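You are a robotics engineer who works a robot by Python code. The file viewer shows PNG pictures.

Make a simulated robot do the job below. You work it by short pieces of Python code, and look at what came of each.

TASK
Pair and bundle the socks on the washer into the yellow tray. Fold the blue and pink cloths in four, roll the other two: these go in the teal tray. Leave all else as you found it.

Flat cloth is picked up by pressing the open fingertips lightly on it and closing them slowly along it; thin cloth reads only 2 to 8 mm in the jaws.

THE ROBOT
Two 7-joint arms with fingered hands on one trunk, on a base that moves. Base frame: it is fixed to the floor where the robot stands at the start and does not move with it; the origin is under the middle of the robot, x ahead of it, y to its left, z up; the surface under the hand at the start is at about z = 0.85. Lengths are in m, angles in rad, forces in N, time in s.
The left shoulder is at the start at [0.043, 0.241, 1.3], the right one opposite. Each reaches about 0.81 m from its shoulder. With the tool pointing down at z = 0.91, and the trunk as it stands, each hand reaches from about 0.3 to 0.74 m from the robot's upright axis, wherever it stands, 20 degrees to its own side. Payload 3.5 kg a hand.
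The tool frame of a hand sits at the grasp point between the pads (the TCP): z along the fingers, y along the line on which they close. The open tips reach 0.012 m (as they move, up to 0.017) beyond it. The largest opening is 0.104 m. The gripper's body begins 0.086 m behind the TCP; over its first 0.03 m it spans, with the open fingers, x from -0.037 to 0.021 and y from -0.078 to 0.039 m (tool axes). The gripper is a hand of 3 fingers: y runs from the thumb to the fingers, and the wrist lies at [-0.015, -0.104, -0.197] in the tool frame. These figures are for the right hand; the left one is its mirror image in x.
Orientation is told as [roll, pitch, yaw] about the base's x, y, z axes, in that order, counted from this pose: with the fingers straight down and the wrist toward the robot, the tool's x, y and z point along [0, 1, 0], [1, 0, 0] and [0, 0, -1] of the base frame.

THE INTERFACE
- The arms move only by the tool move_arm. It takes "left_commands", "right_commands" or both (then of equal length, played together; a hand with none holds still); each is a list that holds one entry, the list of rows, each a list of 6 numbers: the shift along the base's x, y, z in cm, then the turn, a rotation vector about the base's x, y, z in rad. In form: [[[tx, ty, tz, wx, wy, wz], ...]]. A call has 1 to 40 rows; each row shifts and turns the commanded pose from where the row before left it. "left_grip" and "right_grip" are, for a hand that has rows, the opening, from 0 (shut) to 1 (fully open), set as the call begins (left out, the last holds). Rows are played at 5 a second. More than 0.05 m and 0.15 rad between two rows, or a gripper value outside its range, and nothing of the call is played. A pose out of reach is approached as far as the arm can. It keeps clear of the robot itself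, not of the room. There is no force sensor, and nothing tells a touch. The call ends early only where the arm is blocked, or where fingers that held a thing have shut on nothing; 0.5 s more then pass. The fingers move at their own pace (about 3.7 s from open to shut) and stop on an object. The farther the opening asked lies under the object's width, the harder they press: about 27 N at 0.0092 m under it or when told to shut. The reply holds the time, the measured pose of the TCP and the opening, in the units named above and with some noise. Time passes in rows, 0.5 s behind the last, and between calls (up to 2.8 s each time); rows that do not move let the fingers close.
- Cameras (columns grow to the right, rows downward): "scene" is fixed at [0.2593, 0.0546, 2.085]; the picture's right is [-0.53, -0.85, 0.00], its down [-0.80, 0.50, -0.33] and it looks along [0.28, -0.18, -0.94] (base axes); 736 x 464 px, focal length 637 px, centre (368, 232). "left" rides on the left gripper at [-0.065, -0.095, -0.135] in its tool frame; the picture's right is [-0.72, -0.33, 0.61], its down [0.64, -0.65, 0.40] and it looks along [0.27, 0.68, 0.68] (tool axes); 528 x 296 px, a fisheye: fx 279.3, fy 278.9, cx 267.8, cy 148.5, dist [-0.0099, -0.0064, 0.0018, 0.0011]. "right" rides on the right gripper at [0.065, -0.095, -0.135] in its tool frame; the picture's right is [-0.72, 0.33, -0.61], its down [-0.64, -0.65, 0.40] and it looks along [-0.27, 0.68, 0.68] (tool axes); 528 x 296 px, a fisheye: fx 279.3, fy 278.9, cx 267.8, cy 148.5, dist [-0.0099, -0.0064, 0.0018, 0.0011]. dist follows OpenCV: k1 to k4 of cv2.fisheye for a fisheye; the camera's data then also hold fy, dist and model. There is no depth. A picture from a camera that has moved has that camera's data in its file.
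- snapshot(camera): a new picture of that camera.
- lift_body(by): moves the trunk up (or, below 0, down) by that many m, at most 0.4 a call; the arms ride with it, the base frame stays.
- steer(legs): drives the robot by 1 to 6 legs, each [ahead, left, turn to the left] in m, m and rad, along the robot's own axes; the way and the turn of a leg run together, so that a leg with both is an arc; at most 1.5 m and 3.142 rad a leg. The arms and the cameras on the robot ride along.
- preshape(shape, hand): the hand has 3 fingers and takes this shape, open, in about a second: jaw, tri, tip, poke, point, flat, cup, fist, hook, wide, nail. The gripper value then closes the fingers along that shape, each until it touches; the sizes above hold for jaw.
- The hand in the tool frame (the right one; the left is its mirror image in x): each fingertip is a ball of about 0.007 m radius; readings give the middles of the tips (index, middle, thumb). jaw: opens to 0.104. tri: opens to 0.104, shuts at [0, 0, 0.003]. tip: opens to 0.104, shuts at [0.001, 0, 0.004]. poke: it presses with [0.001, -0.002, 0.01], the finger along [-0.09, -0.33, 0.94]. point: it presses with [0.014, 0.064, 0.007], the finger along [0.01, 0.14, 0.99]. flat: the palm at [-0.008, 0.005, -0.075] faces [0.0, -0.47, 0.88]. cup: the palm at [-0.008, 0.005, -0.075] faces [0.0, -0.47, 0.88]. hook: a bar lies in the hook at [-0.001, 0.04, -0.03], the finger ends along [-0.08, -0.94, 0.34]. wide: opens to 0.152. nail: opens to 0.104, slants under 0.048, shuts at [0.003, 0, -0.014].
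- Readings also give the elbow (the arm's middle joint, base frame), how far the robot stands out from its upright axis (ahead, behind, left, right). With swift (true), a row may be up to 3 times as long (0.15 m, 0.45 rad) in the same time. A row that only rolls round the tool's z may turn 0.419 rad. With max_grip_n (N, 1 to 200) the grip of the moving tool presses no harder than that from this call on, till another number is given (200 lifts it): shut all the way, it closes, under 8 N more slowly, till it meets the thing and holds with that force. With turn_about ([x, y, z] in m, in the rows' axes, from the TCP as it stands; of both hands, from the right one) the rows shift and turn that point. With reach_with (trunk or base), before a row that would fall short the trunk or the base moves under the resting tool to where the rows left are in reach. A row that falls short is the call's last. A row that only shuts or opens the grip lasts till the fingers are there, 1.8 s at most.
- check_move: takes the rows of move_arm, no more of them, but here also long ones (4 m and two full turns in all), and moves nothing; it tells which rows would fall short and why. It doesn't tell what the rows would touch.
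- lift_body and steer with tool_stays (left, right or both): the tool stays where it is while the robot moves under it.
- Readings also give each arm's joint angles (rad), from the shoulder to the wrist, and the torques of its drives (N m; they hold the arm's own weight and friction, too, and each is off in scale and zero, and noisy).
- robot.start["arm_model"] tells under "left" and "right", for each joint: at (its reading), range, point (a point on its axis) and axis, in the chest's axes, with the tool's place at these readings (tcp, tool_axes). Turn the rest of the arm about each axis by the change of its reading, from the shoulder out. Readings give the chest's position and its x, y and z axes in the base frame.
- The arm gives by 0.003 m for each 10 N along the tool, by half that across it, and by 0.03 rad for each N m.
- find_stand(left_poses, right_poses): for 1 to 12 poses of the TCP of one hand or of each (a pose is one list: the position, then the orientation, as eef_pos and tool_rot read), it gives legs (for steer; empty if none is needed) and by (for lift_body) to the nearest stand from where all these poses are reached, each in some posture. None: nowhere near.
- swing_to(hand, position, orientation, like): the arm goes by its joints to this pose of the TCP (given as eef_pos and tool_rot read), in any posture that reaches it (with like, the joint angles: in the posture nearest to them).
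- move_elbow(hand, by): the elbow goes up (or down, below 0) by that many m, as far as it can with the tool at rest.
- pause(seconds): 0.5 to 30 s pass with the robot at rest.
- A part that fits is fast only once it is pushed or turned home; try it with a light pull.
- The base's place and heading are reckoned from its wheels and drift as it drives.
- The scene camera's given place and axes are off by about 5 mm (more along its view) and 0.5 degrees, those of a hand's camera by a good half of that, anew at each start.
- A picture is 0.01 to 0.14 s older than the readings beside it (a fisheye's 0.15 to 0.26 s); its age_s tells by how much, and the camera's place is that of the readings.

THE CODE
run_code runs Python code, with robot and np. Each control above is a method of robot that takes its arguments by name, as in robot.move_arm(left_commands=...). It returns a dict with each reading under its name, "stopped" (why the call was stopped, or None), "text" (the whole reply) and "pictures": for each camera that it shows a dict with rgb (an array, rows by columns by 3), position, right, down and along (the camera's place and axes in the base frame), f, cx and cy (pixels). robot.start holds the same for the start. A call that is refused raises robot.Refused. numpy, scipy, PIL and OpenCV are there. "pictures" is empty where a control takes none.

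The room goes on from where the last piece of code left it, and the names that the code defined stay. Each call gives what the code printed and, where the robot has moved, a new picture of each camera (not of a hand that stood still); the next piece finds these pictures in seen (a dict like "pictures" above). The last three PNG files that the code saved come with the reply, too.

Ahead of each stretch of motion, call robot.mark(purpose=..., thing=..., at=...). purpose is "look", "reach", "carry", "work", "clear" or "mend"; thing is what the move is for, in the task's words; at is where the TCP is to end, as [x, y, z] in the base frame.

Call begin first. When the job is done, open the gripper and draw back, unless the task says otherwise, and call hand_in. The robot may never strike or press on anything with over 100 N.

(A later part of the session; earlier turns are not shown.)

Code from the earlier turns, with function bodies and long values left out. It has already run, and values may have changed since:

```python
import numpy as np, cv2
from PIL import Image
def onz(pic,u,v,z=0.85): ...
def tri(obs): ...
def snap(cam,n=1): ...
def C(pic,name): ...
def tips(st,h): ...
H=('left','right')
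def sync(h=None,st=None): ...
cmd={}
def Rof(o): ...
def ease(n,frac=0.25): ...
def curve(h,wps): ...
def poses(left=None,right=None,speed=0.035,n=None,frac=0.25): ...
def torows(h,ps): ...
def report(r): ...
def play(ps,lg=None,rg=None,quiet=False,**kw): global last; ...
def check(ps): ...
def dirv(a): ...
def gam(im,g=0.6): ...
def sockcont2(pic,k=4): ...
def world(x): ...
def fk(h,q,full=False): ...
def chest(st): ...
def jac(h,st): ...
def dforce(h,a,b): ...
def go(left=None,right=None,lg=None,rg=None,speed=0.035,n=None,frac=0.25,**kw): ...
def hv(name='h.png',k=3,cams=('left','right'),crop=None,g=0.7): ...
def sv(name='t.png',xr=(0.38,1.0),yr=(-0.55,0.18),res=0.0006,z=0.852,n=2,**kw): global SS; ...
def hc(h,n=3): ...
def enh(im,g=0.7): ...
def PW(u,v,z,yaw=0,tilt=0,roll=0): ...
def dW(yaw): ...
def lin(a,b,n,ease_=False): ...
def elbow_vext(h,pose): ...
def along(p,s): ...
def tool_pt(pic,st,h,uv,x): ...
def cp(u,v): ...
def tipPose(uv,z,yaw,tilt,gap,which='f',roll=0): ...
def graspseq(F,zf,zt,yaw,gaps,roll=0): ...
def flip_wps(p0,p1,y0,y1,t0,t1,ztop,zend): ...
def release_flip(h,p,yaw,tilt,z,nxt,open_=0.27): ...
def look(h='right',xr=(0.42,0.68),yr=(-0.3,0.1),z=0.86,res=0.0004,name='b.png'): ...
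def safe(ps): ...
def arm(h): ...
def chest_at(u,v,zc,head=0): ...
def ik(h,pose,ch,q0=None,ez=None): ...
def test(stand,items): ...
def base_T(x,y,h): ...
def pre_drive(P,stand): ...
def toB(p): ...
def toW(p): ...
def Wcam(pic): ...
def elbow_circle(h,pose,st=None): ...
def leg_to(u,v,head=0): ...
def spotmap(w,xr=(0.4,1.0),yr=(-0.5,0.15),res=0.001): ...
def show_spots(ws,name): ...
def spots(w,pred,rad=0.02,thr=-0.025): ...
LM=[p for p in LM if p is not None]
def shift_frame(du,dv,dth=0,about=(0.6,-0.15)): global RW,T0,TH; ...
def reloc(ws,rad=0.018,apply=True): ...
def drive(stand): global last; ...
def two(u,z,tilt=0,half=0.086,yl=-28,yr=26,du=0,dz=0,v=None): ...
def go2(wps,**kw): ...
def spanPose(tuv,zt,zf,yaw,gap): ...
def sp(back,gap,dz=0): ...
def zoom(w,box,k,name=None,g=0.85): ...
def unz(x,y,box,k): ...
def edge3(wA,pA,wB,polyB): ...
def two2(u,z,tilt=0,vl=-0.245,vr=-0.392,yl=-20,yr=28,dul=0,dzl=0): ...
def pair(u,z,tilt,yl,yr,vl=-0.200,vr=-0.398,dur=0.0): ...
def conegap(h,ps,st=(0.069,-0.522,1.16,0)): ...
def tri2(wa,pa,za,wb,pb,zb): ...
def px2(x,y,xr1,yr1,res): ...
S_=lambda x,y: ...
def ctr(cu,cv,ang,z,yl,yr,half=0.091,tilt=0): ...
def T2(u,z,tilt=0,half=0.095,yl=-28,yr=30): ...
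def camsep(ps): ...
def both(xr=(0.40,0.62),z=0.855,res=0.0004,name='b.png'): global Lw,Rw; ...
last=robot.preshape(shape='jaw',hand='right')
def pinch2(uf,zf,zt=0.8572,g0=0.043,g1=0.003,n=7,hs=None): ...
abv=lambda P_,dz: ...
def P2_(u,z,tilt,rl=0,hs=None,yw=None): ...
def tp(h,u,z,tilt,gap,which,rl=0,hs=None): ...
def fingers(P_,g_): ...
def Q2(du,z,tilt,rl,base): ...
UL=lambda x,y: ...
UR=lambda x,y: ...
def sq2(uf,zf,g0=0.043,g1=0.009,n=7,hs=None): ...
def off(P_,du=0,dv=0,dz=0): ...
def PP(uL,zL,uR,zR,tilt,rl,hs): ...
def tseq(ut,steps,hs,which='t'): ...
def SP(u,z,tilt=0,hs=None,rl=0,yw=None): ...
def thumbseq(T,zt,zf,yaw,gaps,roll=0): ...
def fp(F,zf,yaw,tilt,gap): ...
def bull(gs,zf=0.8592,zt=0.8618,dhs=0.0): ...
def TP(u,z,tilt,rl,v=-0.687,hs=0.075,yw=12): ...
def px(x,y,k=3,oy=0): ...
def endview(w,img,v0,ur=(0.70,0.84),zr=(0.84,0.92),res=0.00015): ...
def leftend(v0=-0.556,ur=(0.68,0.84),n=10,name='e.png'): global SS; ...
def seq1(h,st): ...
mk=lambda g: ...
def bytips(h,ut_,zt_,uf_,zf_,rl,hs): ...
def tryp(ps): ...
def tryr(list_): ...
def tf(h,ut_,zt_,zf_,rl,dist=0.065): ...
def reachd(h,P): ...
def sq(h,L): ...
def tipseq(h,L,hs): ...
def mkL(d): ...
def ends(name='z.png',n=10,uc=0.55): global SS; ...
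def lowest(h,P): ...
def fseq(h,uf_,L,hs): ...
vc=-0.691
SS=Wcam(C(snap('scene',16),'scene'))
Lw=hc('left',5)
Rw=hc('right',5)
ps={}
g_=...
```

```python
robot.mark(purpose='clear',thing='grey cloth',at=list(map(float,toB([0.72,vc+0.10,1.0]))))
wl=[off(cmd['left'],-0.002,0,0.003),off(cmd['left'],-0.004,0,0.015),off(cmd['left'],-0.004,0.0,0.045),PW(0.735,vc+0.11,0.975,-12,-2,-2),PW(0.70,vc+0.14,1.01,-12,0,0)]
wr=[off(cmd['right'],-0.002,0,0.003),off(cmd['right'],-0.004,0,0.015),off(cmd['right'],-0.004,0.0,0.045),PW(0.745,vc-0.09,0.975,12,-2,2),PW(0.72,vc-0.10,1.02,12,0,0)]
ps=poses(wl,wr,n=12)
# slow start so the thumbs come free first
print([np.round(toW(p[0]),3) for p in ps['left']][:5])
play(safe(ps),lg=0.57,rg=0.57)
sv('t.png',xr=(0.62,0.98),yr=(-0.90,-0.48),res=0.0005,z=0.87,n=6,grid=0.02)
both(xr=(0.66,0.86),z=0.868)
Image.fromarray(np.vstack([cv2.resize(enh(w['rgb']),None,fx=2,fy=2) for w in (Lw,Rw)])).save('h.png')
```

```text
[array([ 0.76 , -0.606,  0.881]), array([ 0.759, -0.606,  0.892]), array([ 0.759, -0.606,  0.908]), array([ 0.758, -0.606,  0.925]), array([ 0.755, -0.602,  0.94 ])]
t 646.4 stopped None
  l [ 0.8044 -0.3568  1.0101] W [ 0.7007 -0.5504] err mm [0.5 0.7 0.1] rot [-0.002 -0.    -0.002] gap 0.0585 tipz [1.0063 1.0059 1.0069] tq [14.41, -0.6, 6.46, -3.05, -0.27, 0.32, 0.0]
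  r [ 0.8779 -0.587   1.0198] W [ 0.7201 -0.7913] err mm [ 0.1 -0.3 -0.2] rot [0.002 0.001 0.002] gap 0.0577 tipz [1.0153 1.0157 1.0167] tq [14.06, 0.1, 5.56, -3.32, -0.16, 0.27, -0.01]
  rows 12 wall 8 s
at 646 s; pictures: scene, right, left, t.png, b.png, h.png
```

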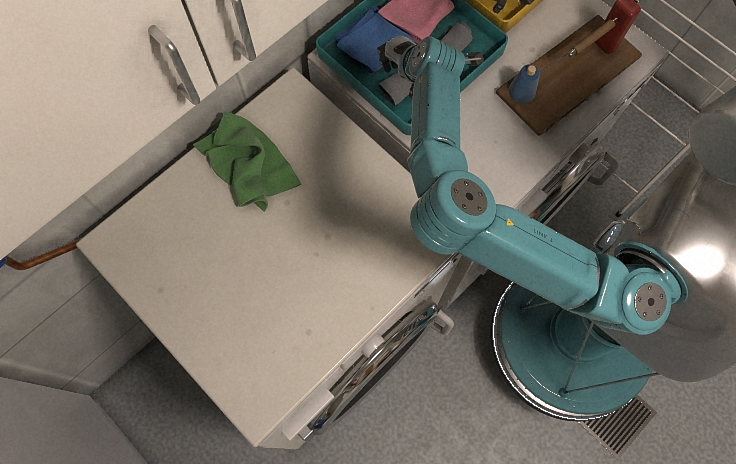

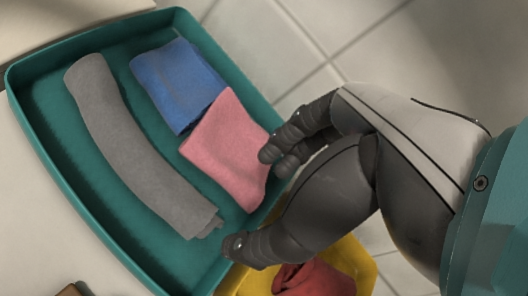

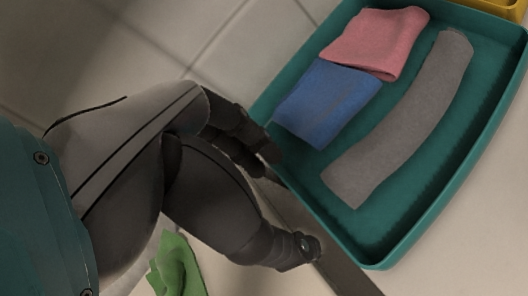

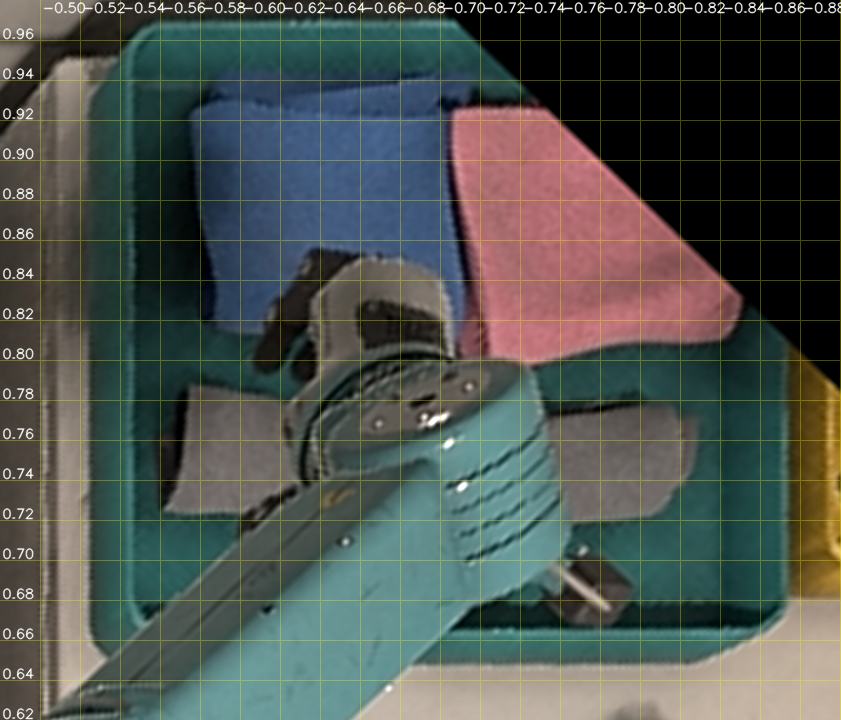

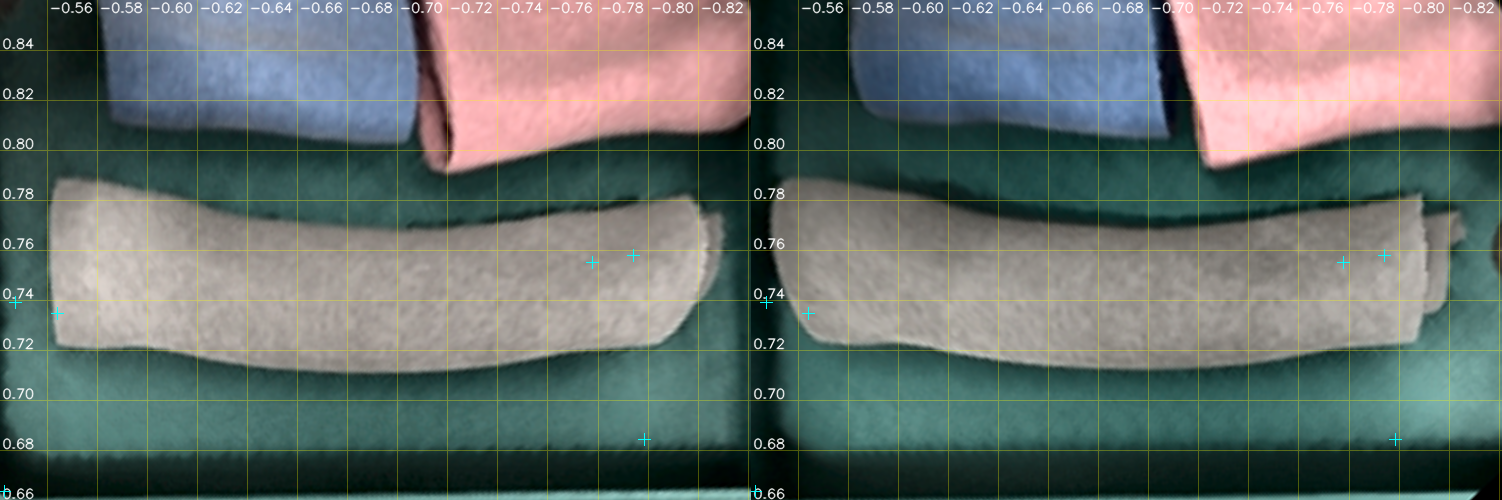

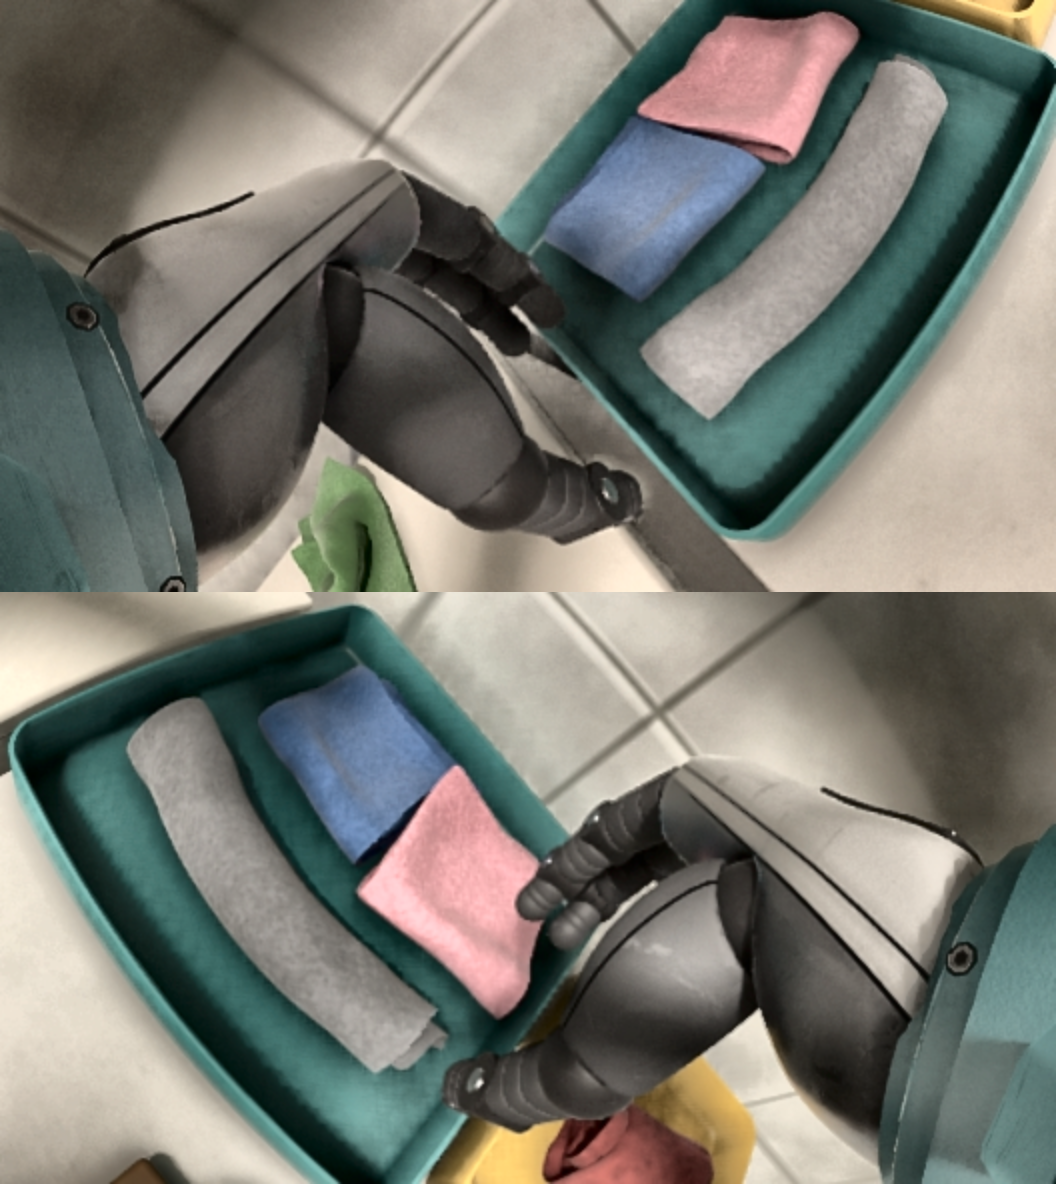

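```python
sv('t.png',xr=(0.68,1.02),yr=(-0.38,-0.10),res=0.00035,z=0.855,n=16,grid=0.02)
a=zoom(SS,(180,100,315,225),8,'z.png',g=0.6)
b=cv2.resize(enh(Lw['rgb'])[215:296,130:230],None,fx=8,fy=8,interpolation=cv2.INTER_CUBIC); Image.fromarray(b).save('y.png')
```

```text
at 646 s; pictures: t.png, z.png, y.png
```

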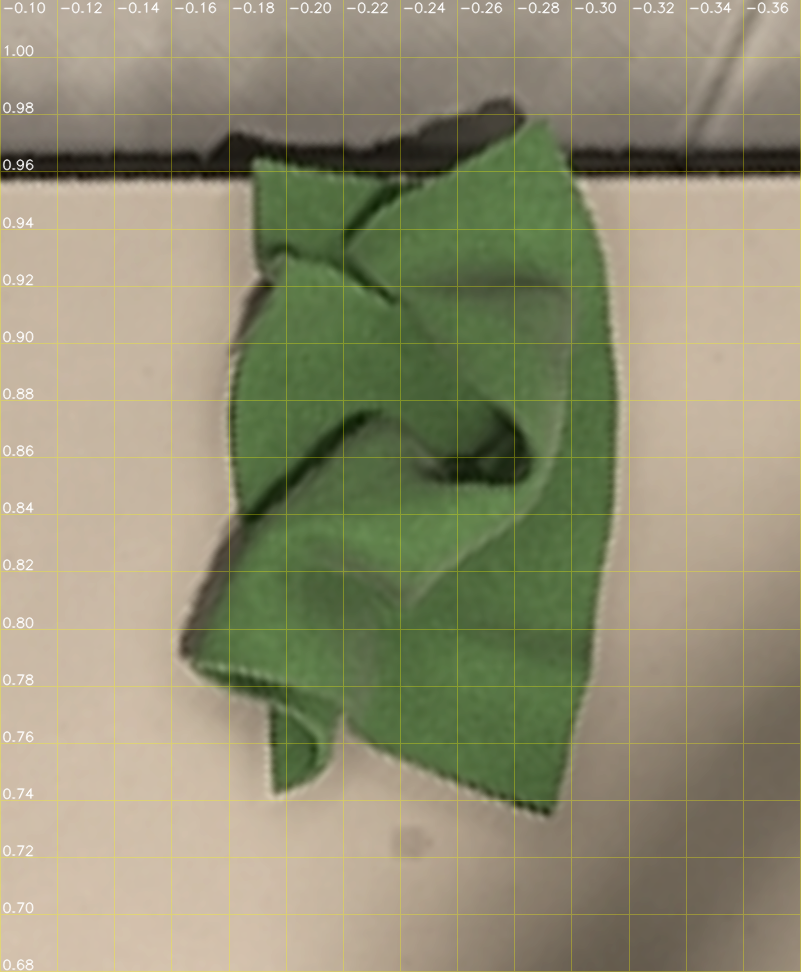

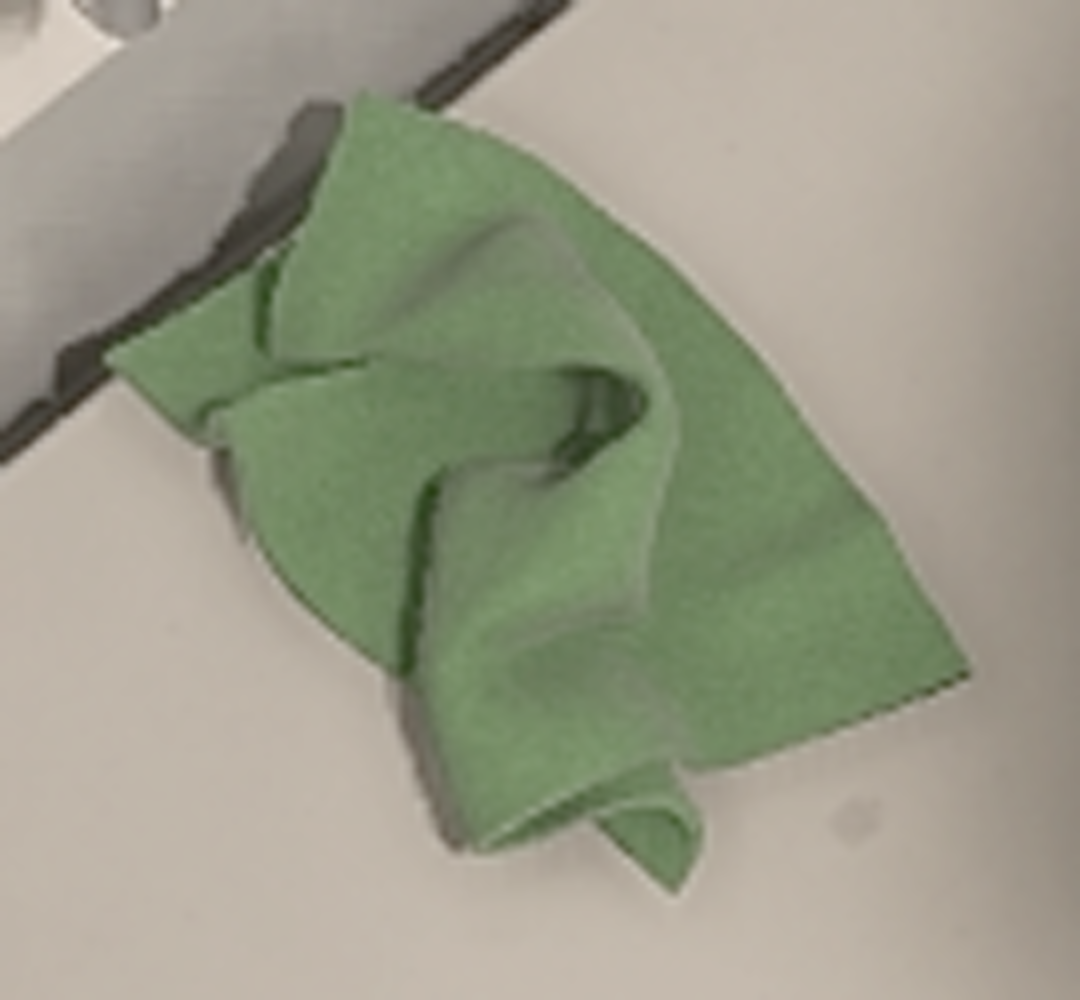

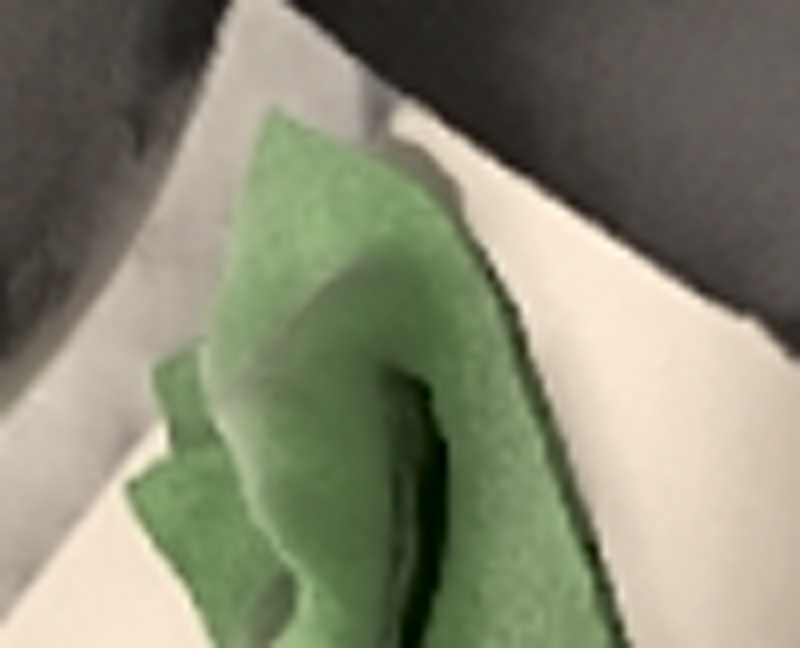

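```python
robot.mark(purpose='reach',thing='green cloth',at=list(map(float,toB([0.75,-0.285,0.86]))))
drive((0.066,-0.330,1.16,0))
vc=-0.322
SS=Wcam(C(snap('scene',6),'scene'))
both(xr=(0.56,0.90),z=0.851,res=0.0005)
Image.fromarray(np.vstack([cv2.resize(enh(w['rgb']),None,fx=2,fy=2) for w in (Lw,Rw)])).save('h.png')
print(LM)
reloc([Lw,Rw],apply=False)
```

```text
t 649.0 stopped None
  l [ 0.7255 -0.0161  1.0098] W [ 0.7011 -0.2007] err mm [0. 0. 0.] rot [0. 0. 0.] gap 0.0585 tipz [1.006  1.0056 1.0066] tq [15.08, -0.62, 6.26, -2.96, -0.32, 0.43, 0.07]
  r [ 0.7984 -0.2464  1.0199] W [ 0.7199 -0.4415] err mm [0. 0. 0.] rot [0. 0. 0.] gap 0.0577 tipz [1.0153 1.0157 1.0169] tq [14.32, 0.02, 5.27, -3.07, -0.25, 0.3, 0.02]
base [ 0.0664 -0.3416 -0.    ] 0.18685080350036856 elbows [0.4008 0.0244 1.26  ] [ 0.4178 -0.6654  1.26  ] [[-0.0058, 0.036, 0.0038], [0.0116, 0.037, 0.0042], [-0.0001, -0.038, 0.0032]] [[0.0059, 0.037, 0.0045], [-0.011, 0.0364, 0.0041], [0.0005, -0.0364, 0.0031]]
[array([ 0.4966, -0.0925]), array([ 0.613 , -0.2536]), array([ 0.6015, -0.2111]), array([ 0.7266, -0.2444]), array([0.7336, 0.0213]), array([ 0.4436, -0.2139]), array([ 0.5147, -0.0185])]
[[  0.613  -0.254  -5.769  -3.411]
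 [  0.727  -0.244  16.052 -11.579]]
code48:25: RuntimeWarning: Mean of empty slice.
  ok=np.linalg.norm(D-np.median(D,0),axis=1)<0.007; A,D=A[ok],D[ok]; c=A.mean(0); t_=D.mean(0); r_=A-c
numpy/_core/_methods.py:136: RuntimeWarning: invalid value encountered in divide
  ret = um.true_divide(
shift mm [nan nan] turn 0.0
at 649 s; pictures: scene, right, left, b.png, h.png
```

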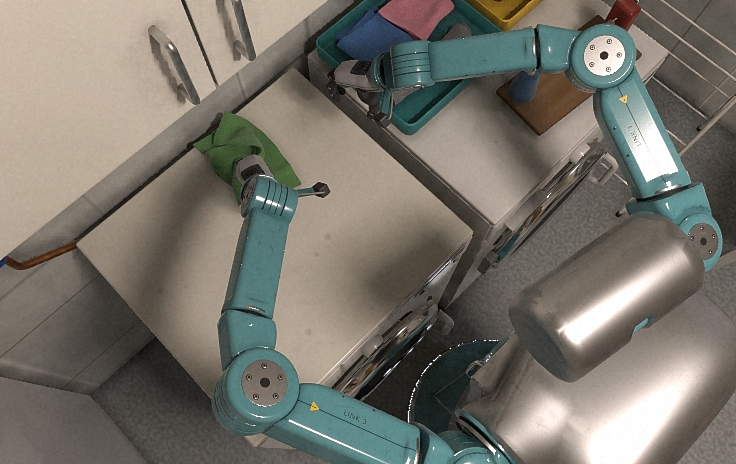

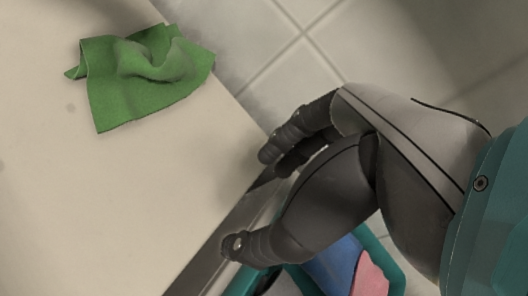

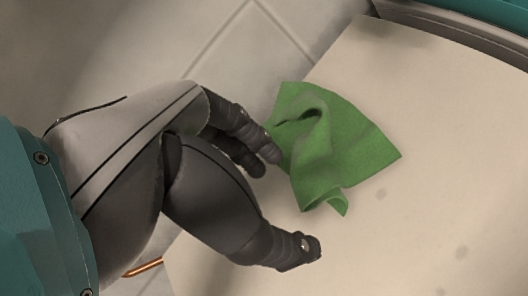

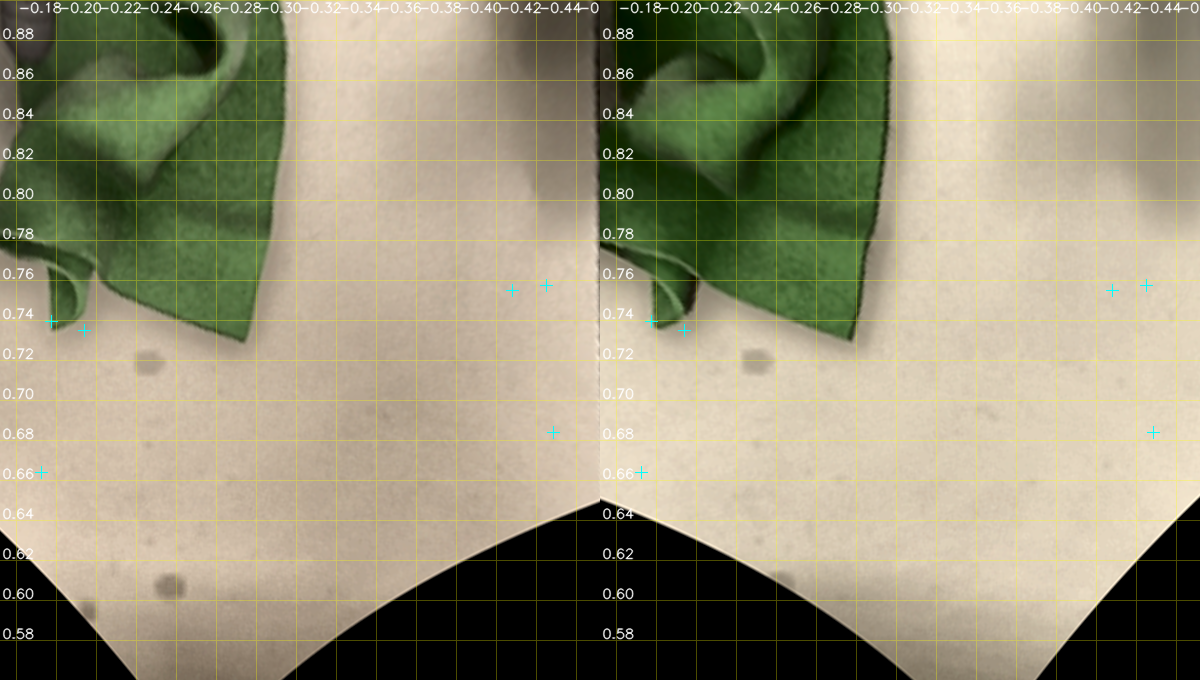

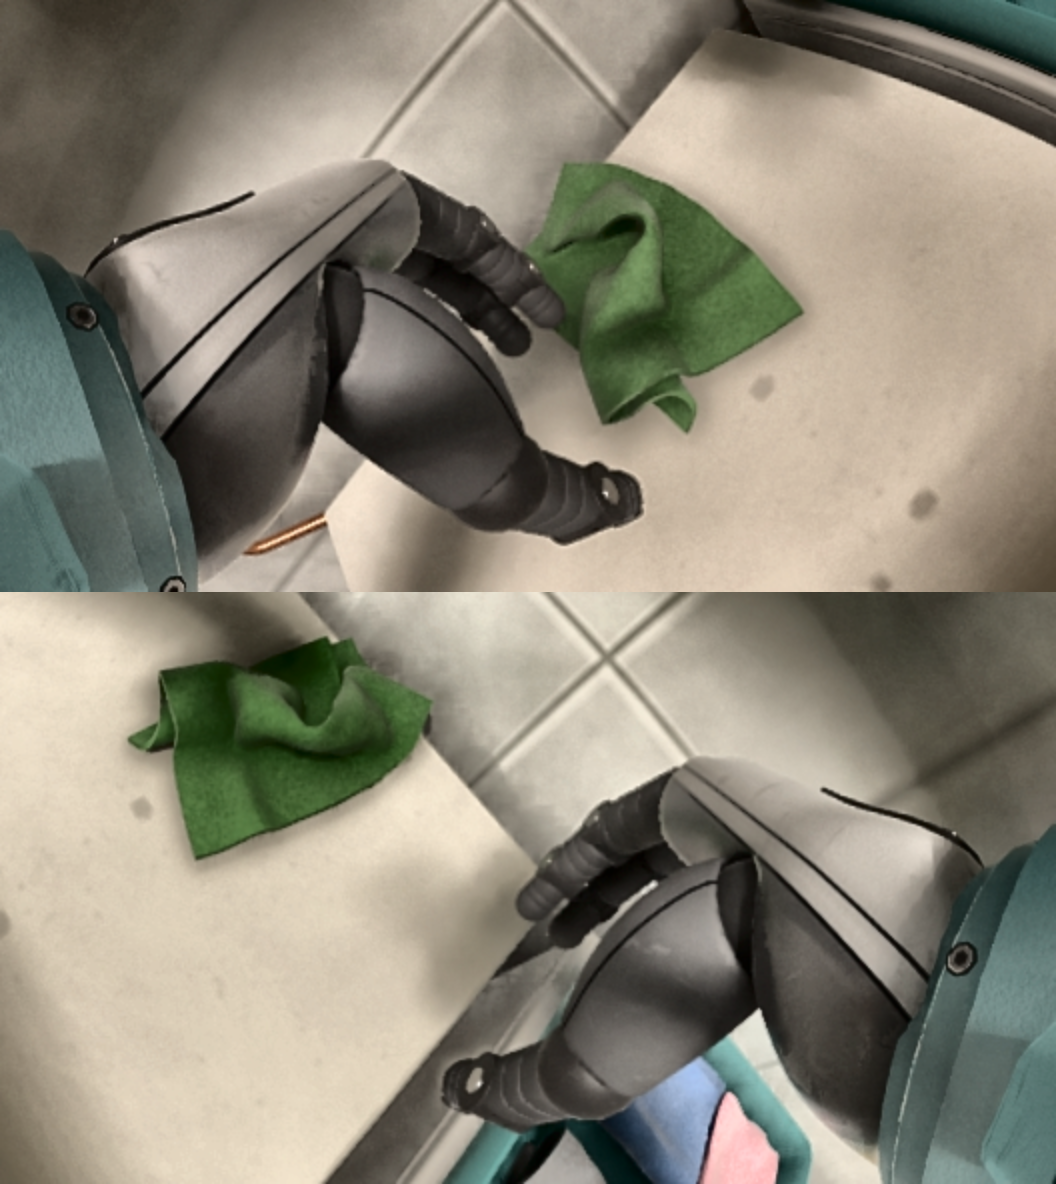

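```python
shift_frame(-0.006,-0.004); sync()
Lw=hc('left',3); Rw=hc('right',3)
NR=onz(Lw,803/2,313/2,0.853); NR2=onz(Rw,196/2,(859-592)/2,0.853); print(NR,NR2,tri([(Lw,803/2,313/2),(Rw,196/2,(859-592)/2)]), tri([(Lw,689/2,433/2),(Rw,128/2,(740-592)/2)]))
NR=(NR+NR2)[:2]/2
yw=28; F=NR+0.045*np.array([np.cos(np.radians(yw)),np.sin(np.radians(yw))])
gs=graspseq(F,0.8598,0.8572,yw,np.linspace(0.043,0.003,8))
print(F,[round(reachd('right',p),3) for p in gs])
robot.mark(purpose='reach',thing='green cloth',at=list(map(float,gs[0][0])))
wr=[off(gs[0],-0.005,-0.03,0.075),abv(gs[0],0.035),abv(gs[0],0.018)]
wl=[PW(0.705,-0.17,0.99,-20,0,0),PW(0.705,-0.15,0.965,-28,0,0),PW(0.705,-0.145,0.955,-30,0,0)]
ps=safe(poses(wl,wr,n=10)); print(camsep(ps))
play(ps,lg=0.415,rg=0.415)
vc=-0.25
both(xr=(0.68,0.86),z=0.852)
vc=-0.322
```

```text
[ 0.7334 -0.2891  0.853 ] [ 0.7354 -0.2944  0.853 ] (array([ 0.7389, -0.291 ,  0.8425]), [0.0006, 0.0006]) (array([ 0.7437, -0.1938,  0.8446]), [0.001, 0.001])
[ 0.7742 -0.2706] [np.float64(0.563), np.float64(0.565), np.float64(0.567), np.float64(0.569), np.float64(0.569), np.float64(0.57), np.float64(0.569), np.float64(0.566)]
0.12010105666361358
t 652.1 stopped None
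  l [0.7112 0.033  0.9545] W [ 0.7043 -0.1456] err mm [-0.5 -0.8 -0.5] rot [0.    0.    0.005] gap 0.0426 tipz [0.9502 0.9503 0.9514] tq [15.26, -0.48, 6.44, -1.57, -0.15, 0.54, 0.1]
  r [ 0.7857 -0.0914  0.8797] W [ 0.7486 -0.2837] err mm [-0.3  0.3 -0.3] rot [ 0.003  0.001 -0.001] gap 0.0442 tipz [0.8781 0.8764 0.8753] tq [16.07, 0.3, 4.24, -1.76, -0.09, 0.42, 0.02]
  rows 10 wall 3 s
at 652 s; pictures: scene, right, left, b.png
```

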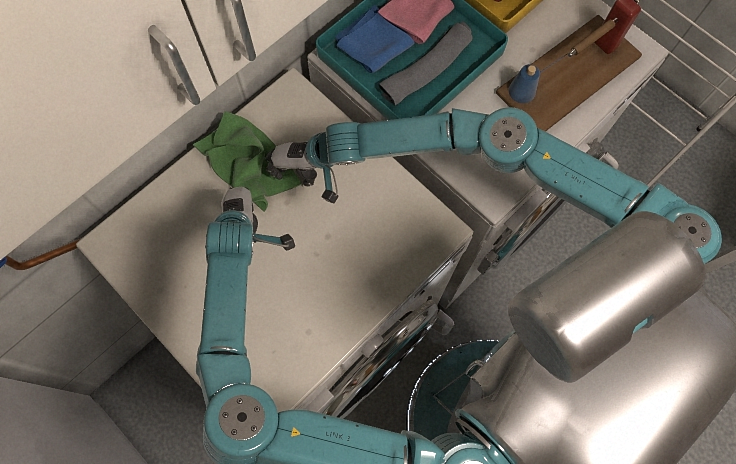

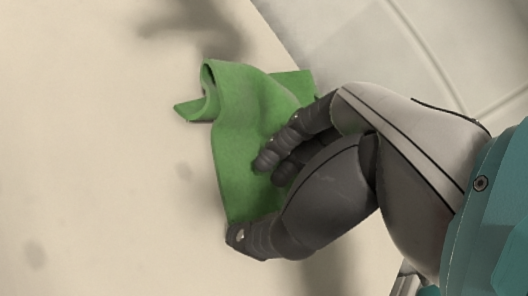

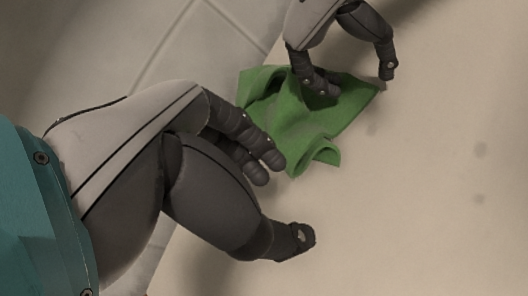

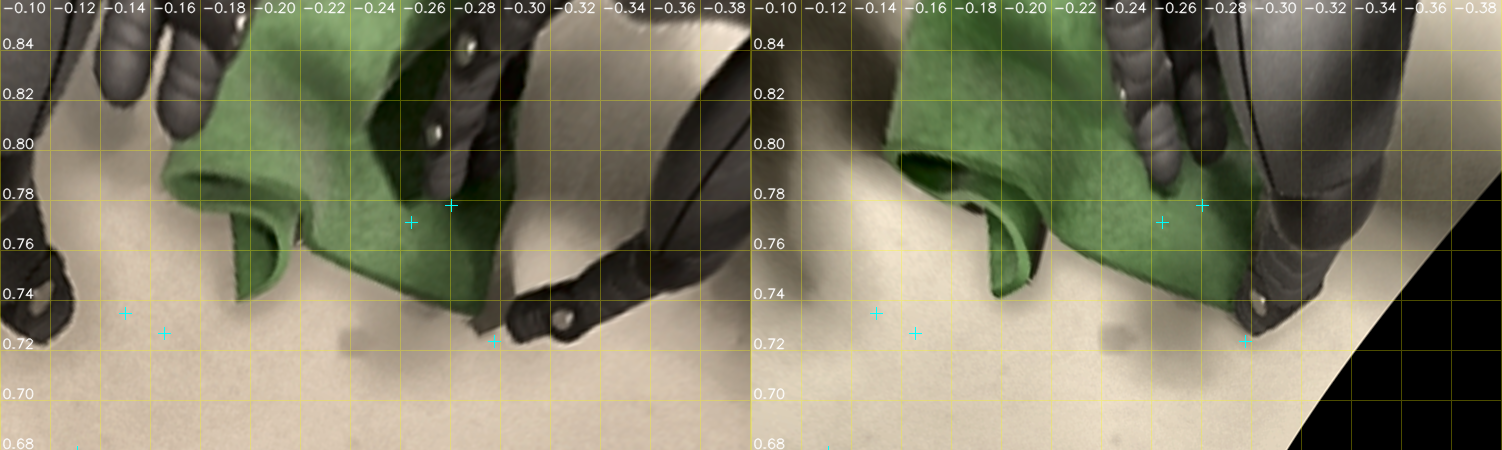

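```python
play({'right':lin(cmd['right'],gs[0],3,True)},quiet=True)
play({'right':gs[1:]+[gs[-1]]},rg=0,max_grip_n=12)
print(last['right_fingertips'])
Lw=hc('left',3); Rw=hc('right',3)
Image.fromarray(np.hstack([zoom(Lw,(260,20,420,200),4,g=0.7),zoom(Rw,(160,50,340,230),4,g=0.7)])).save('z.png')
```

```text
t 655.4 stopped None
  l [0.7113 0.0326 0.9552] W [ 0.7043 -0.146 ] err mm [-0.4 -1.2  0.2] rot [-0.001 -0.002  0.005] gap 0.0426 tipz [0.951  0.9511 0.952 ] tq [14.69, -0.92, 6.73, -1.72, -0.06, 0.52, 0.05]
  r [ 0.8003 -0.078   0.8652] W [ 0.7659 -0.2739] err mm [-0.6  0.7  3.2] rot [ 0.004 -0.001 -0.   ] gap 0.0 tipz [0.8628 0.8602 0.8586] tq [12.52, -0.33, 2.73, -0.49, -0.12, -0.26, -0.01]
  rows 8 wall 8 s
[[0.0067, 0.0004, 0.0025], [-0.0106, 0.0021, 0.0054], [0.0002, -0.0087, 0.0053]]
at 655 s; pictures: scene, right, z.png
```

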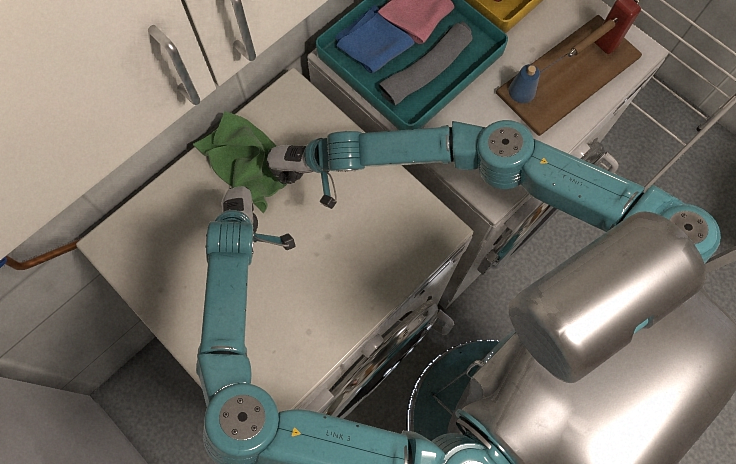

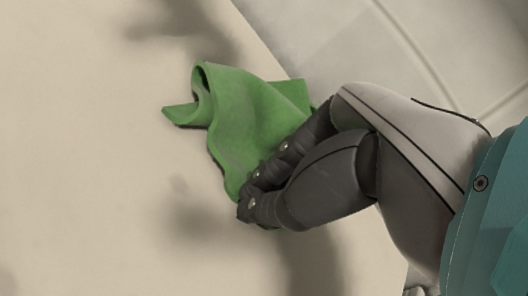

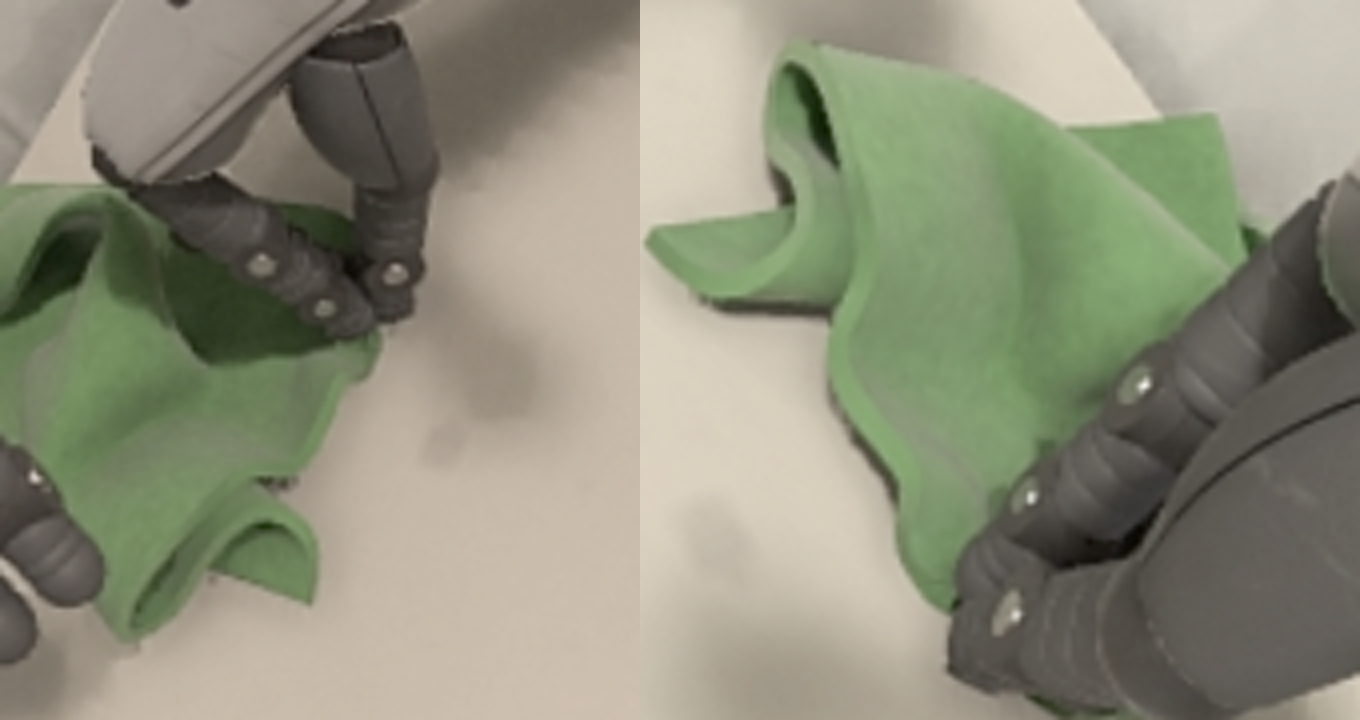

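```python
SS=Wcam(C(snap('scene',12),'scene'))
Lw=hc('left',5); Rw=hc('right',5)
Image.fromarray(np.hstack([zoom(Lw,(310,50,390,130),8,g=0.6),zoom(Rw,(210,160,290,240),8,g=0.6),zoom(SS,(255,145,319,209),10,g=0.6)])).save('z.png')
print(np.round(toW(tips(last,'right')),4))
```

```text
[[ 0.7635 -0.2677  0.8628]
 [ 0.7735 -0.2819  0.8602]
 [ 0.759  -0.2774  0.8586]]
at 655 s; pictures: z.png
```

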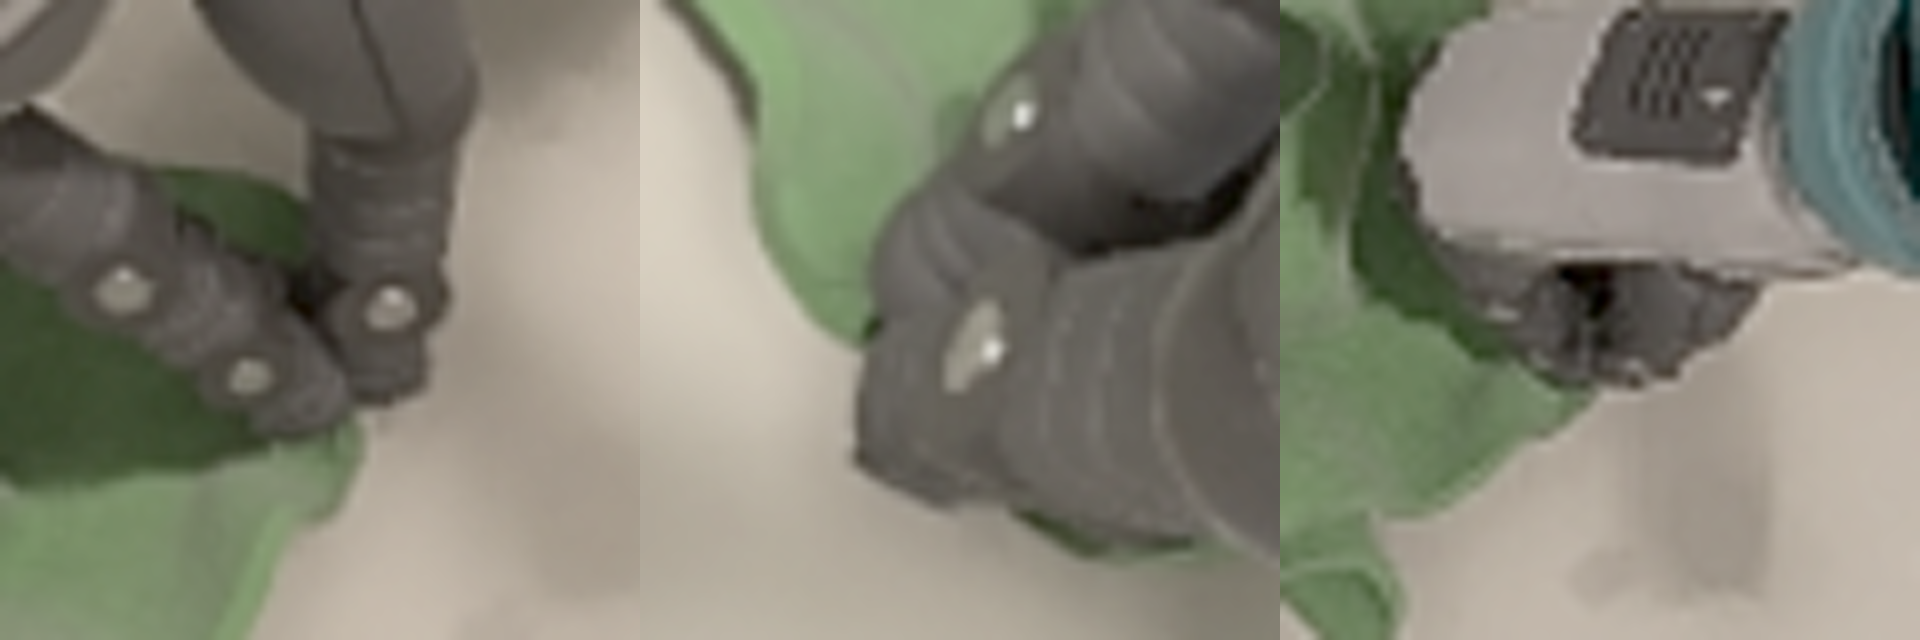

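```python
robot.mark(purpose='mend',thing='green cloth',at=list(map(float,abv(gs[0],0.018)[0])))
seq=[abv(p,dz) for p,dz in zip(gs[::-1][1:],np.linspace(0.004,0.018,7))]
play({'right':seq+[seq[-1]]},rg=0.415,max_grip_n=20)
vc=-0.25
both(xr=(0.68,0.86),z=0.852)
vc=-0.322
Image.fromarray(np.hstack([zoom(Lw,(260,20,420,200),4,g=0.7),zoom(Rw,(160,70,340,250),4,g=0.7)])).save('z.png')
```

```text
t 657.2 stopped None
  l [0.7117 0.0325 0.9551] W [ 0.7047 -0.1462] err mm [-0.  -1.3  0.1] rot [0.    0.    0.005] gap 0.0426 tipz [0.9508 0.9509 0.952 ] tq [14.59, -0.65, 6.98, -1.64, -0.07, 0.55, 0.05]
  r [ 0.7857 -0.0917  0.8799] W [ 0.7486 -0.284 ] err mm [-0.3 -0.  -0.1] rot [ 0.004 -0.004 -0.   ] gap 0.0438 tipz [0.878  0.8774 0.8752] tq [15.64, -0.84, 4.33, -0.59, -0.02, 0.41, -0.01]
  rows 8 wall 4 s
at 657 s; pictures: scene, right, b.png, z.png
```

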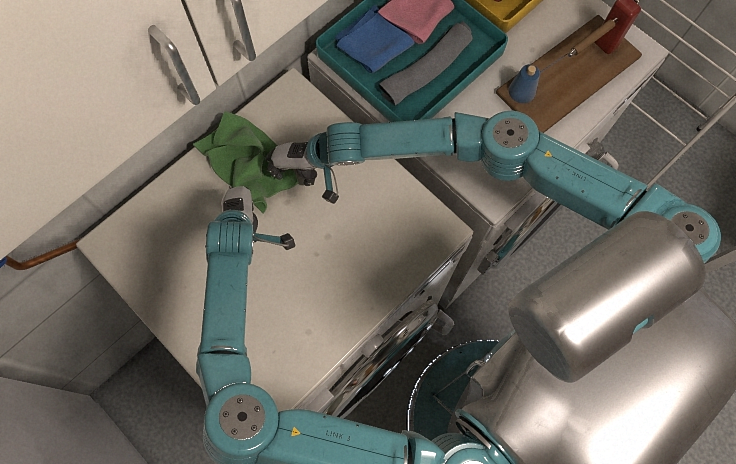

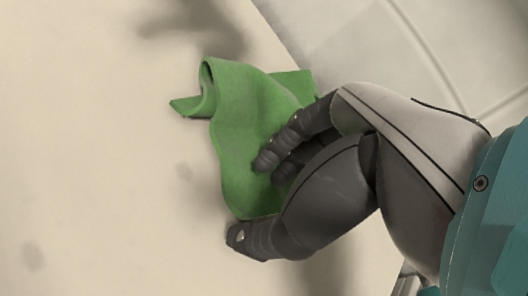

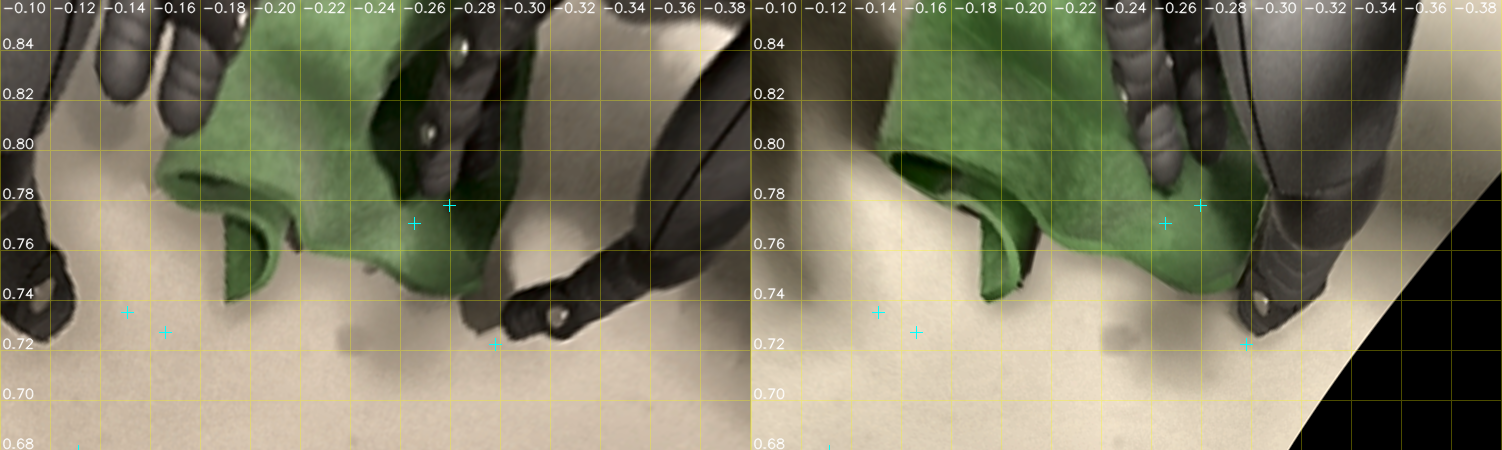

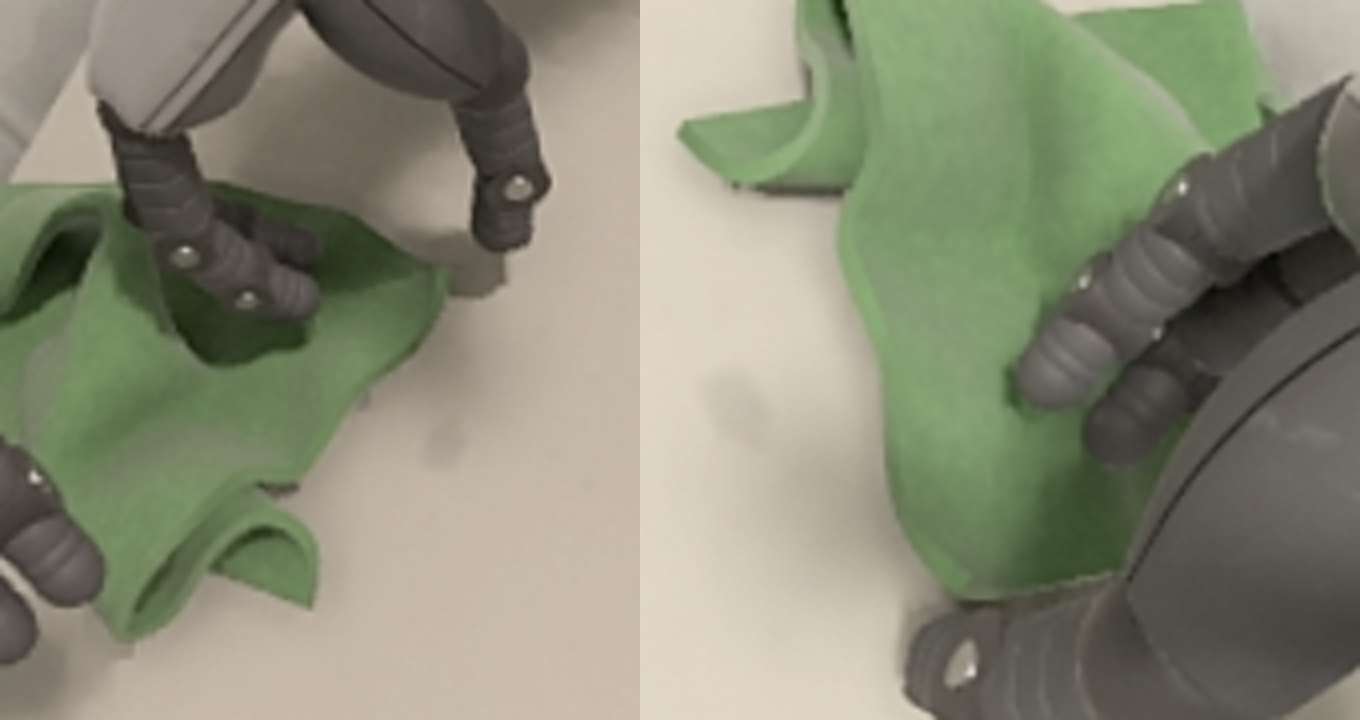

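```python
gp=0.0438
def thp(u,v,z,tilt,yaw=28): return tipPose((u,v),z,yaw,tilt,gp,'t')
wp=[thp(0.742,-0.289,0.878,-9),thp(0.753,-0.283,0.872,-13),thp(0.752,-0.2835,0.864,-13),thp(0.749,-0.285,0.8592,-13)]
drag=[thp(0.749-0.055*s,-0.285-0.035*s,0.859,-13*(1-s**1.5)) for s in ease(7)]
print([round(reachd('right',p),3) for p in wp+drag])
robot.mark(purpose='mend',thing='green cloth',at=list(map(float,drag[-1][0])))
ps=poses(None,wp,n=6); ps['right']+=drag
play(safe(ps))
print(np.round(toW(tips(last,'right')),4))
vc=-0.27
both(xr=(0.64,0.84),z=0.852)
vc=-0.322
Image.fromarray(np.hstack([zoom(Lw,(290,0,450,180),4,g=0.7),zoom(Rw,(160,90,340,270),4,g=0.7)])).save('z.png')
```

```text
[np.float64(0.561), np.float64(0.563), np.float64(0.564), np.float64(0.561), np.float64(0.557), np.float64(0.55), np.float64(0.544), np.float64(0.54), np.float64(0.538), np.float64(0.536), np.float64(0.536)]
t 660.2 stopped None
  l [0.7116 0.0326 0.955 ] W [ 0.7046 -0.1461] err mm [-0.1 -1.2 -0. ] rot [0.    0.    0.005] gap 0.0426 tipz [0.9507 0.9508 0.9519] tq [15.01, -0.99, 6.69, -1.66, -0.07, 0.5, 0.06]
  r [ 0.7625 -0.1194  0.8644] W [ 0.7197 -0.3057] err mm [0.  0.8 1.9] rot [ 0.005 -0.002 -0.001] gap 0.0437 tipz [0.8613 0.8606 0.8616] tq [12.67, -0.01, 3.87, 0.08, 0.04, -0.15, -0.03]
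  rows 13 wall 9 s
[[ 0.7419 -0.2873  0.8613]
 [ 0.749  -0.3014  0.8606]
 [ 0.693  -0.3203  0.8616]]
at 660 s; pictures: scene, right, b.png, z.png
```

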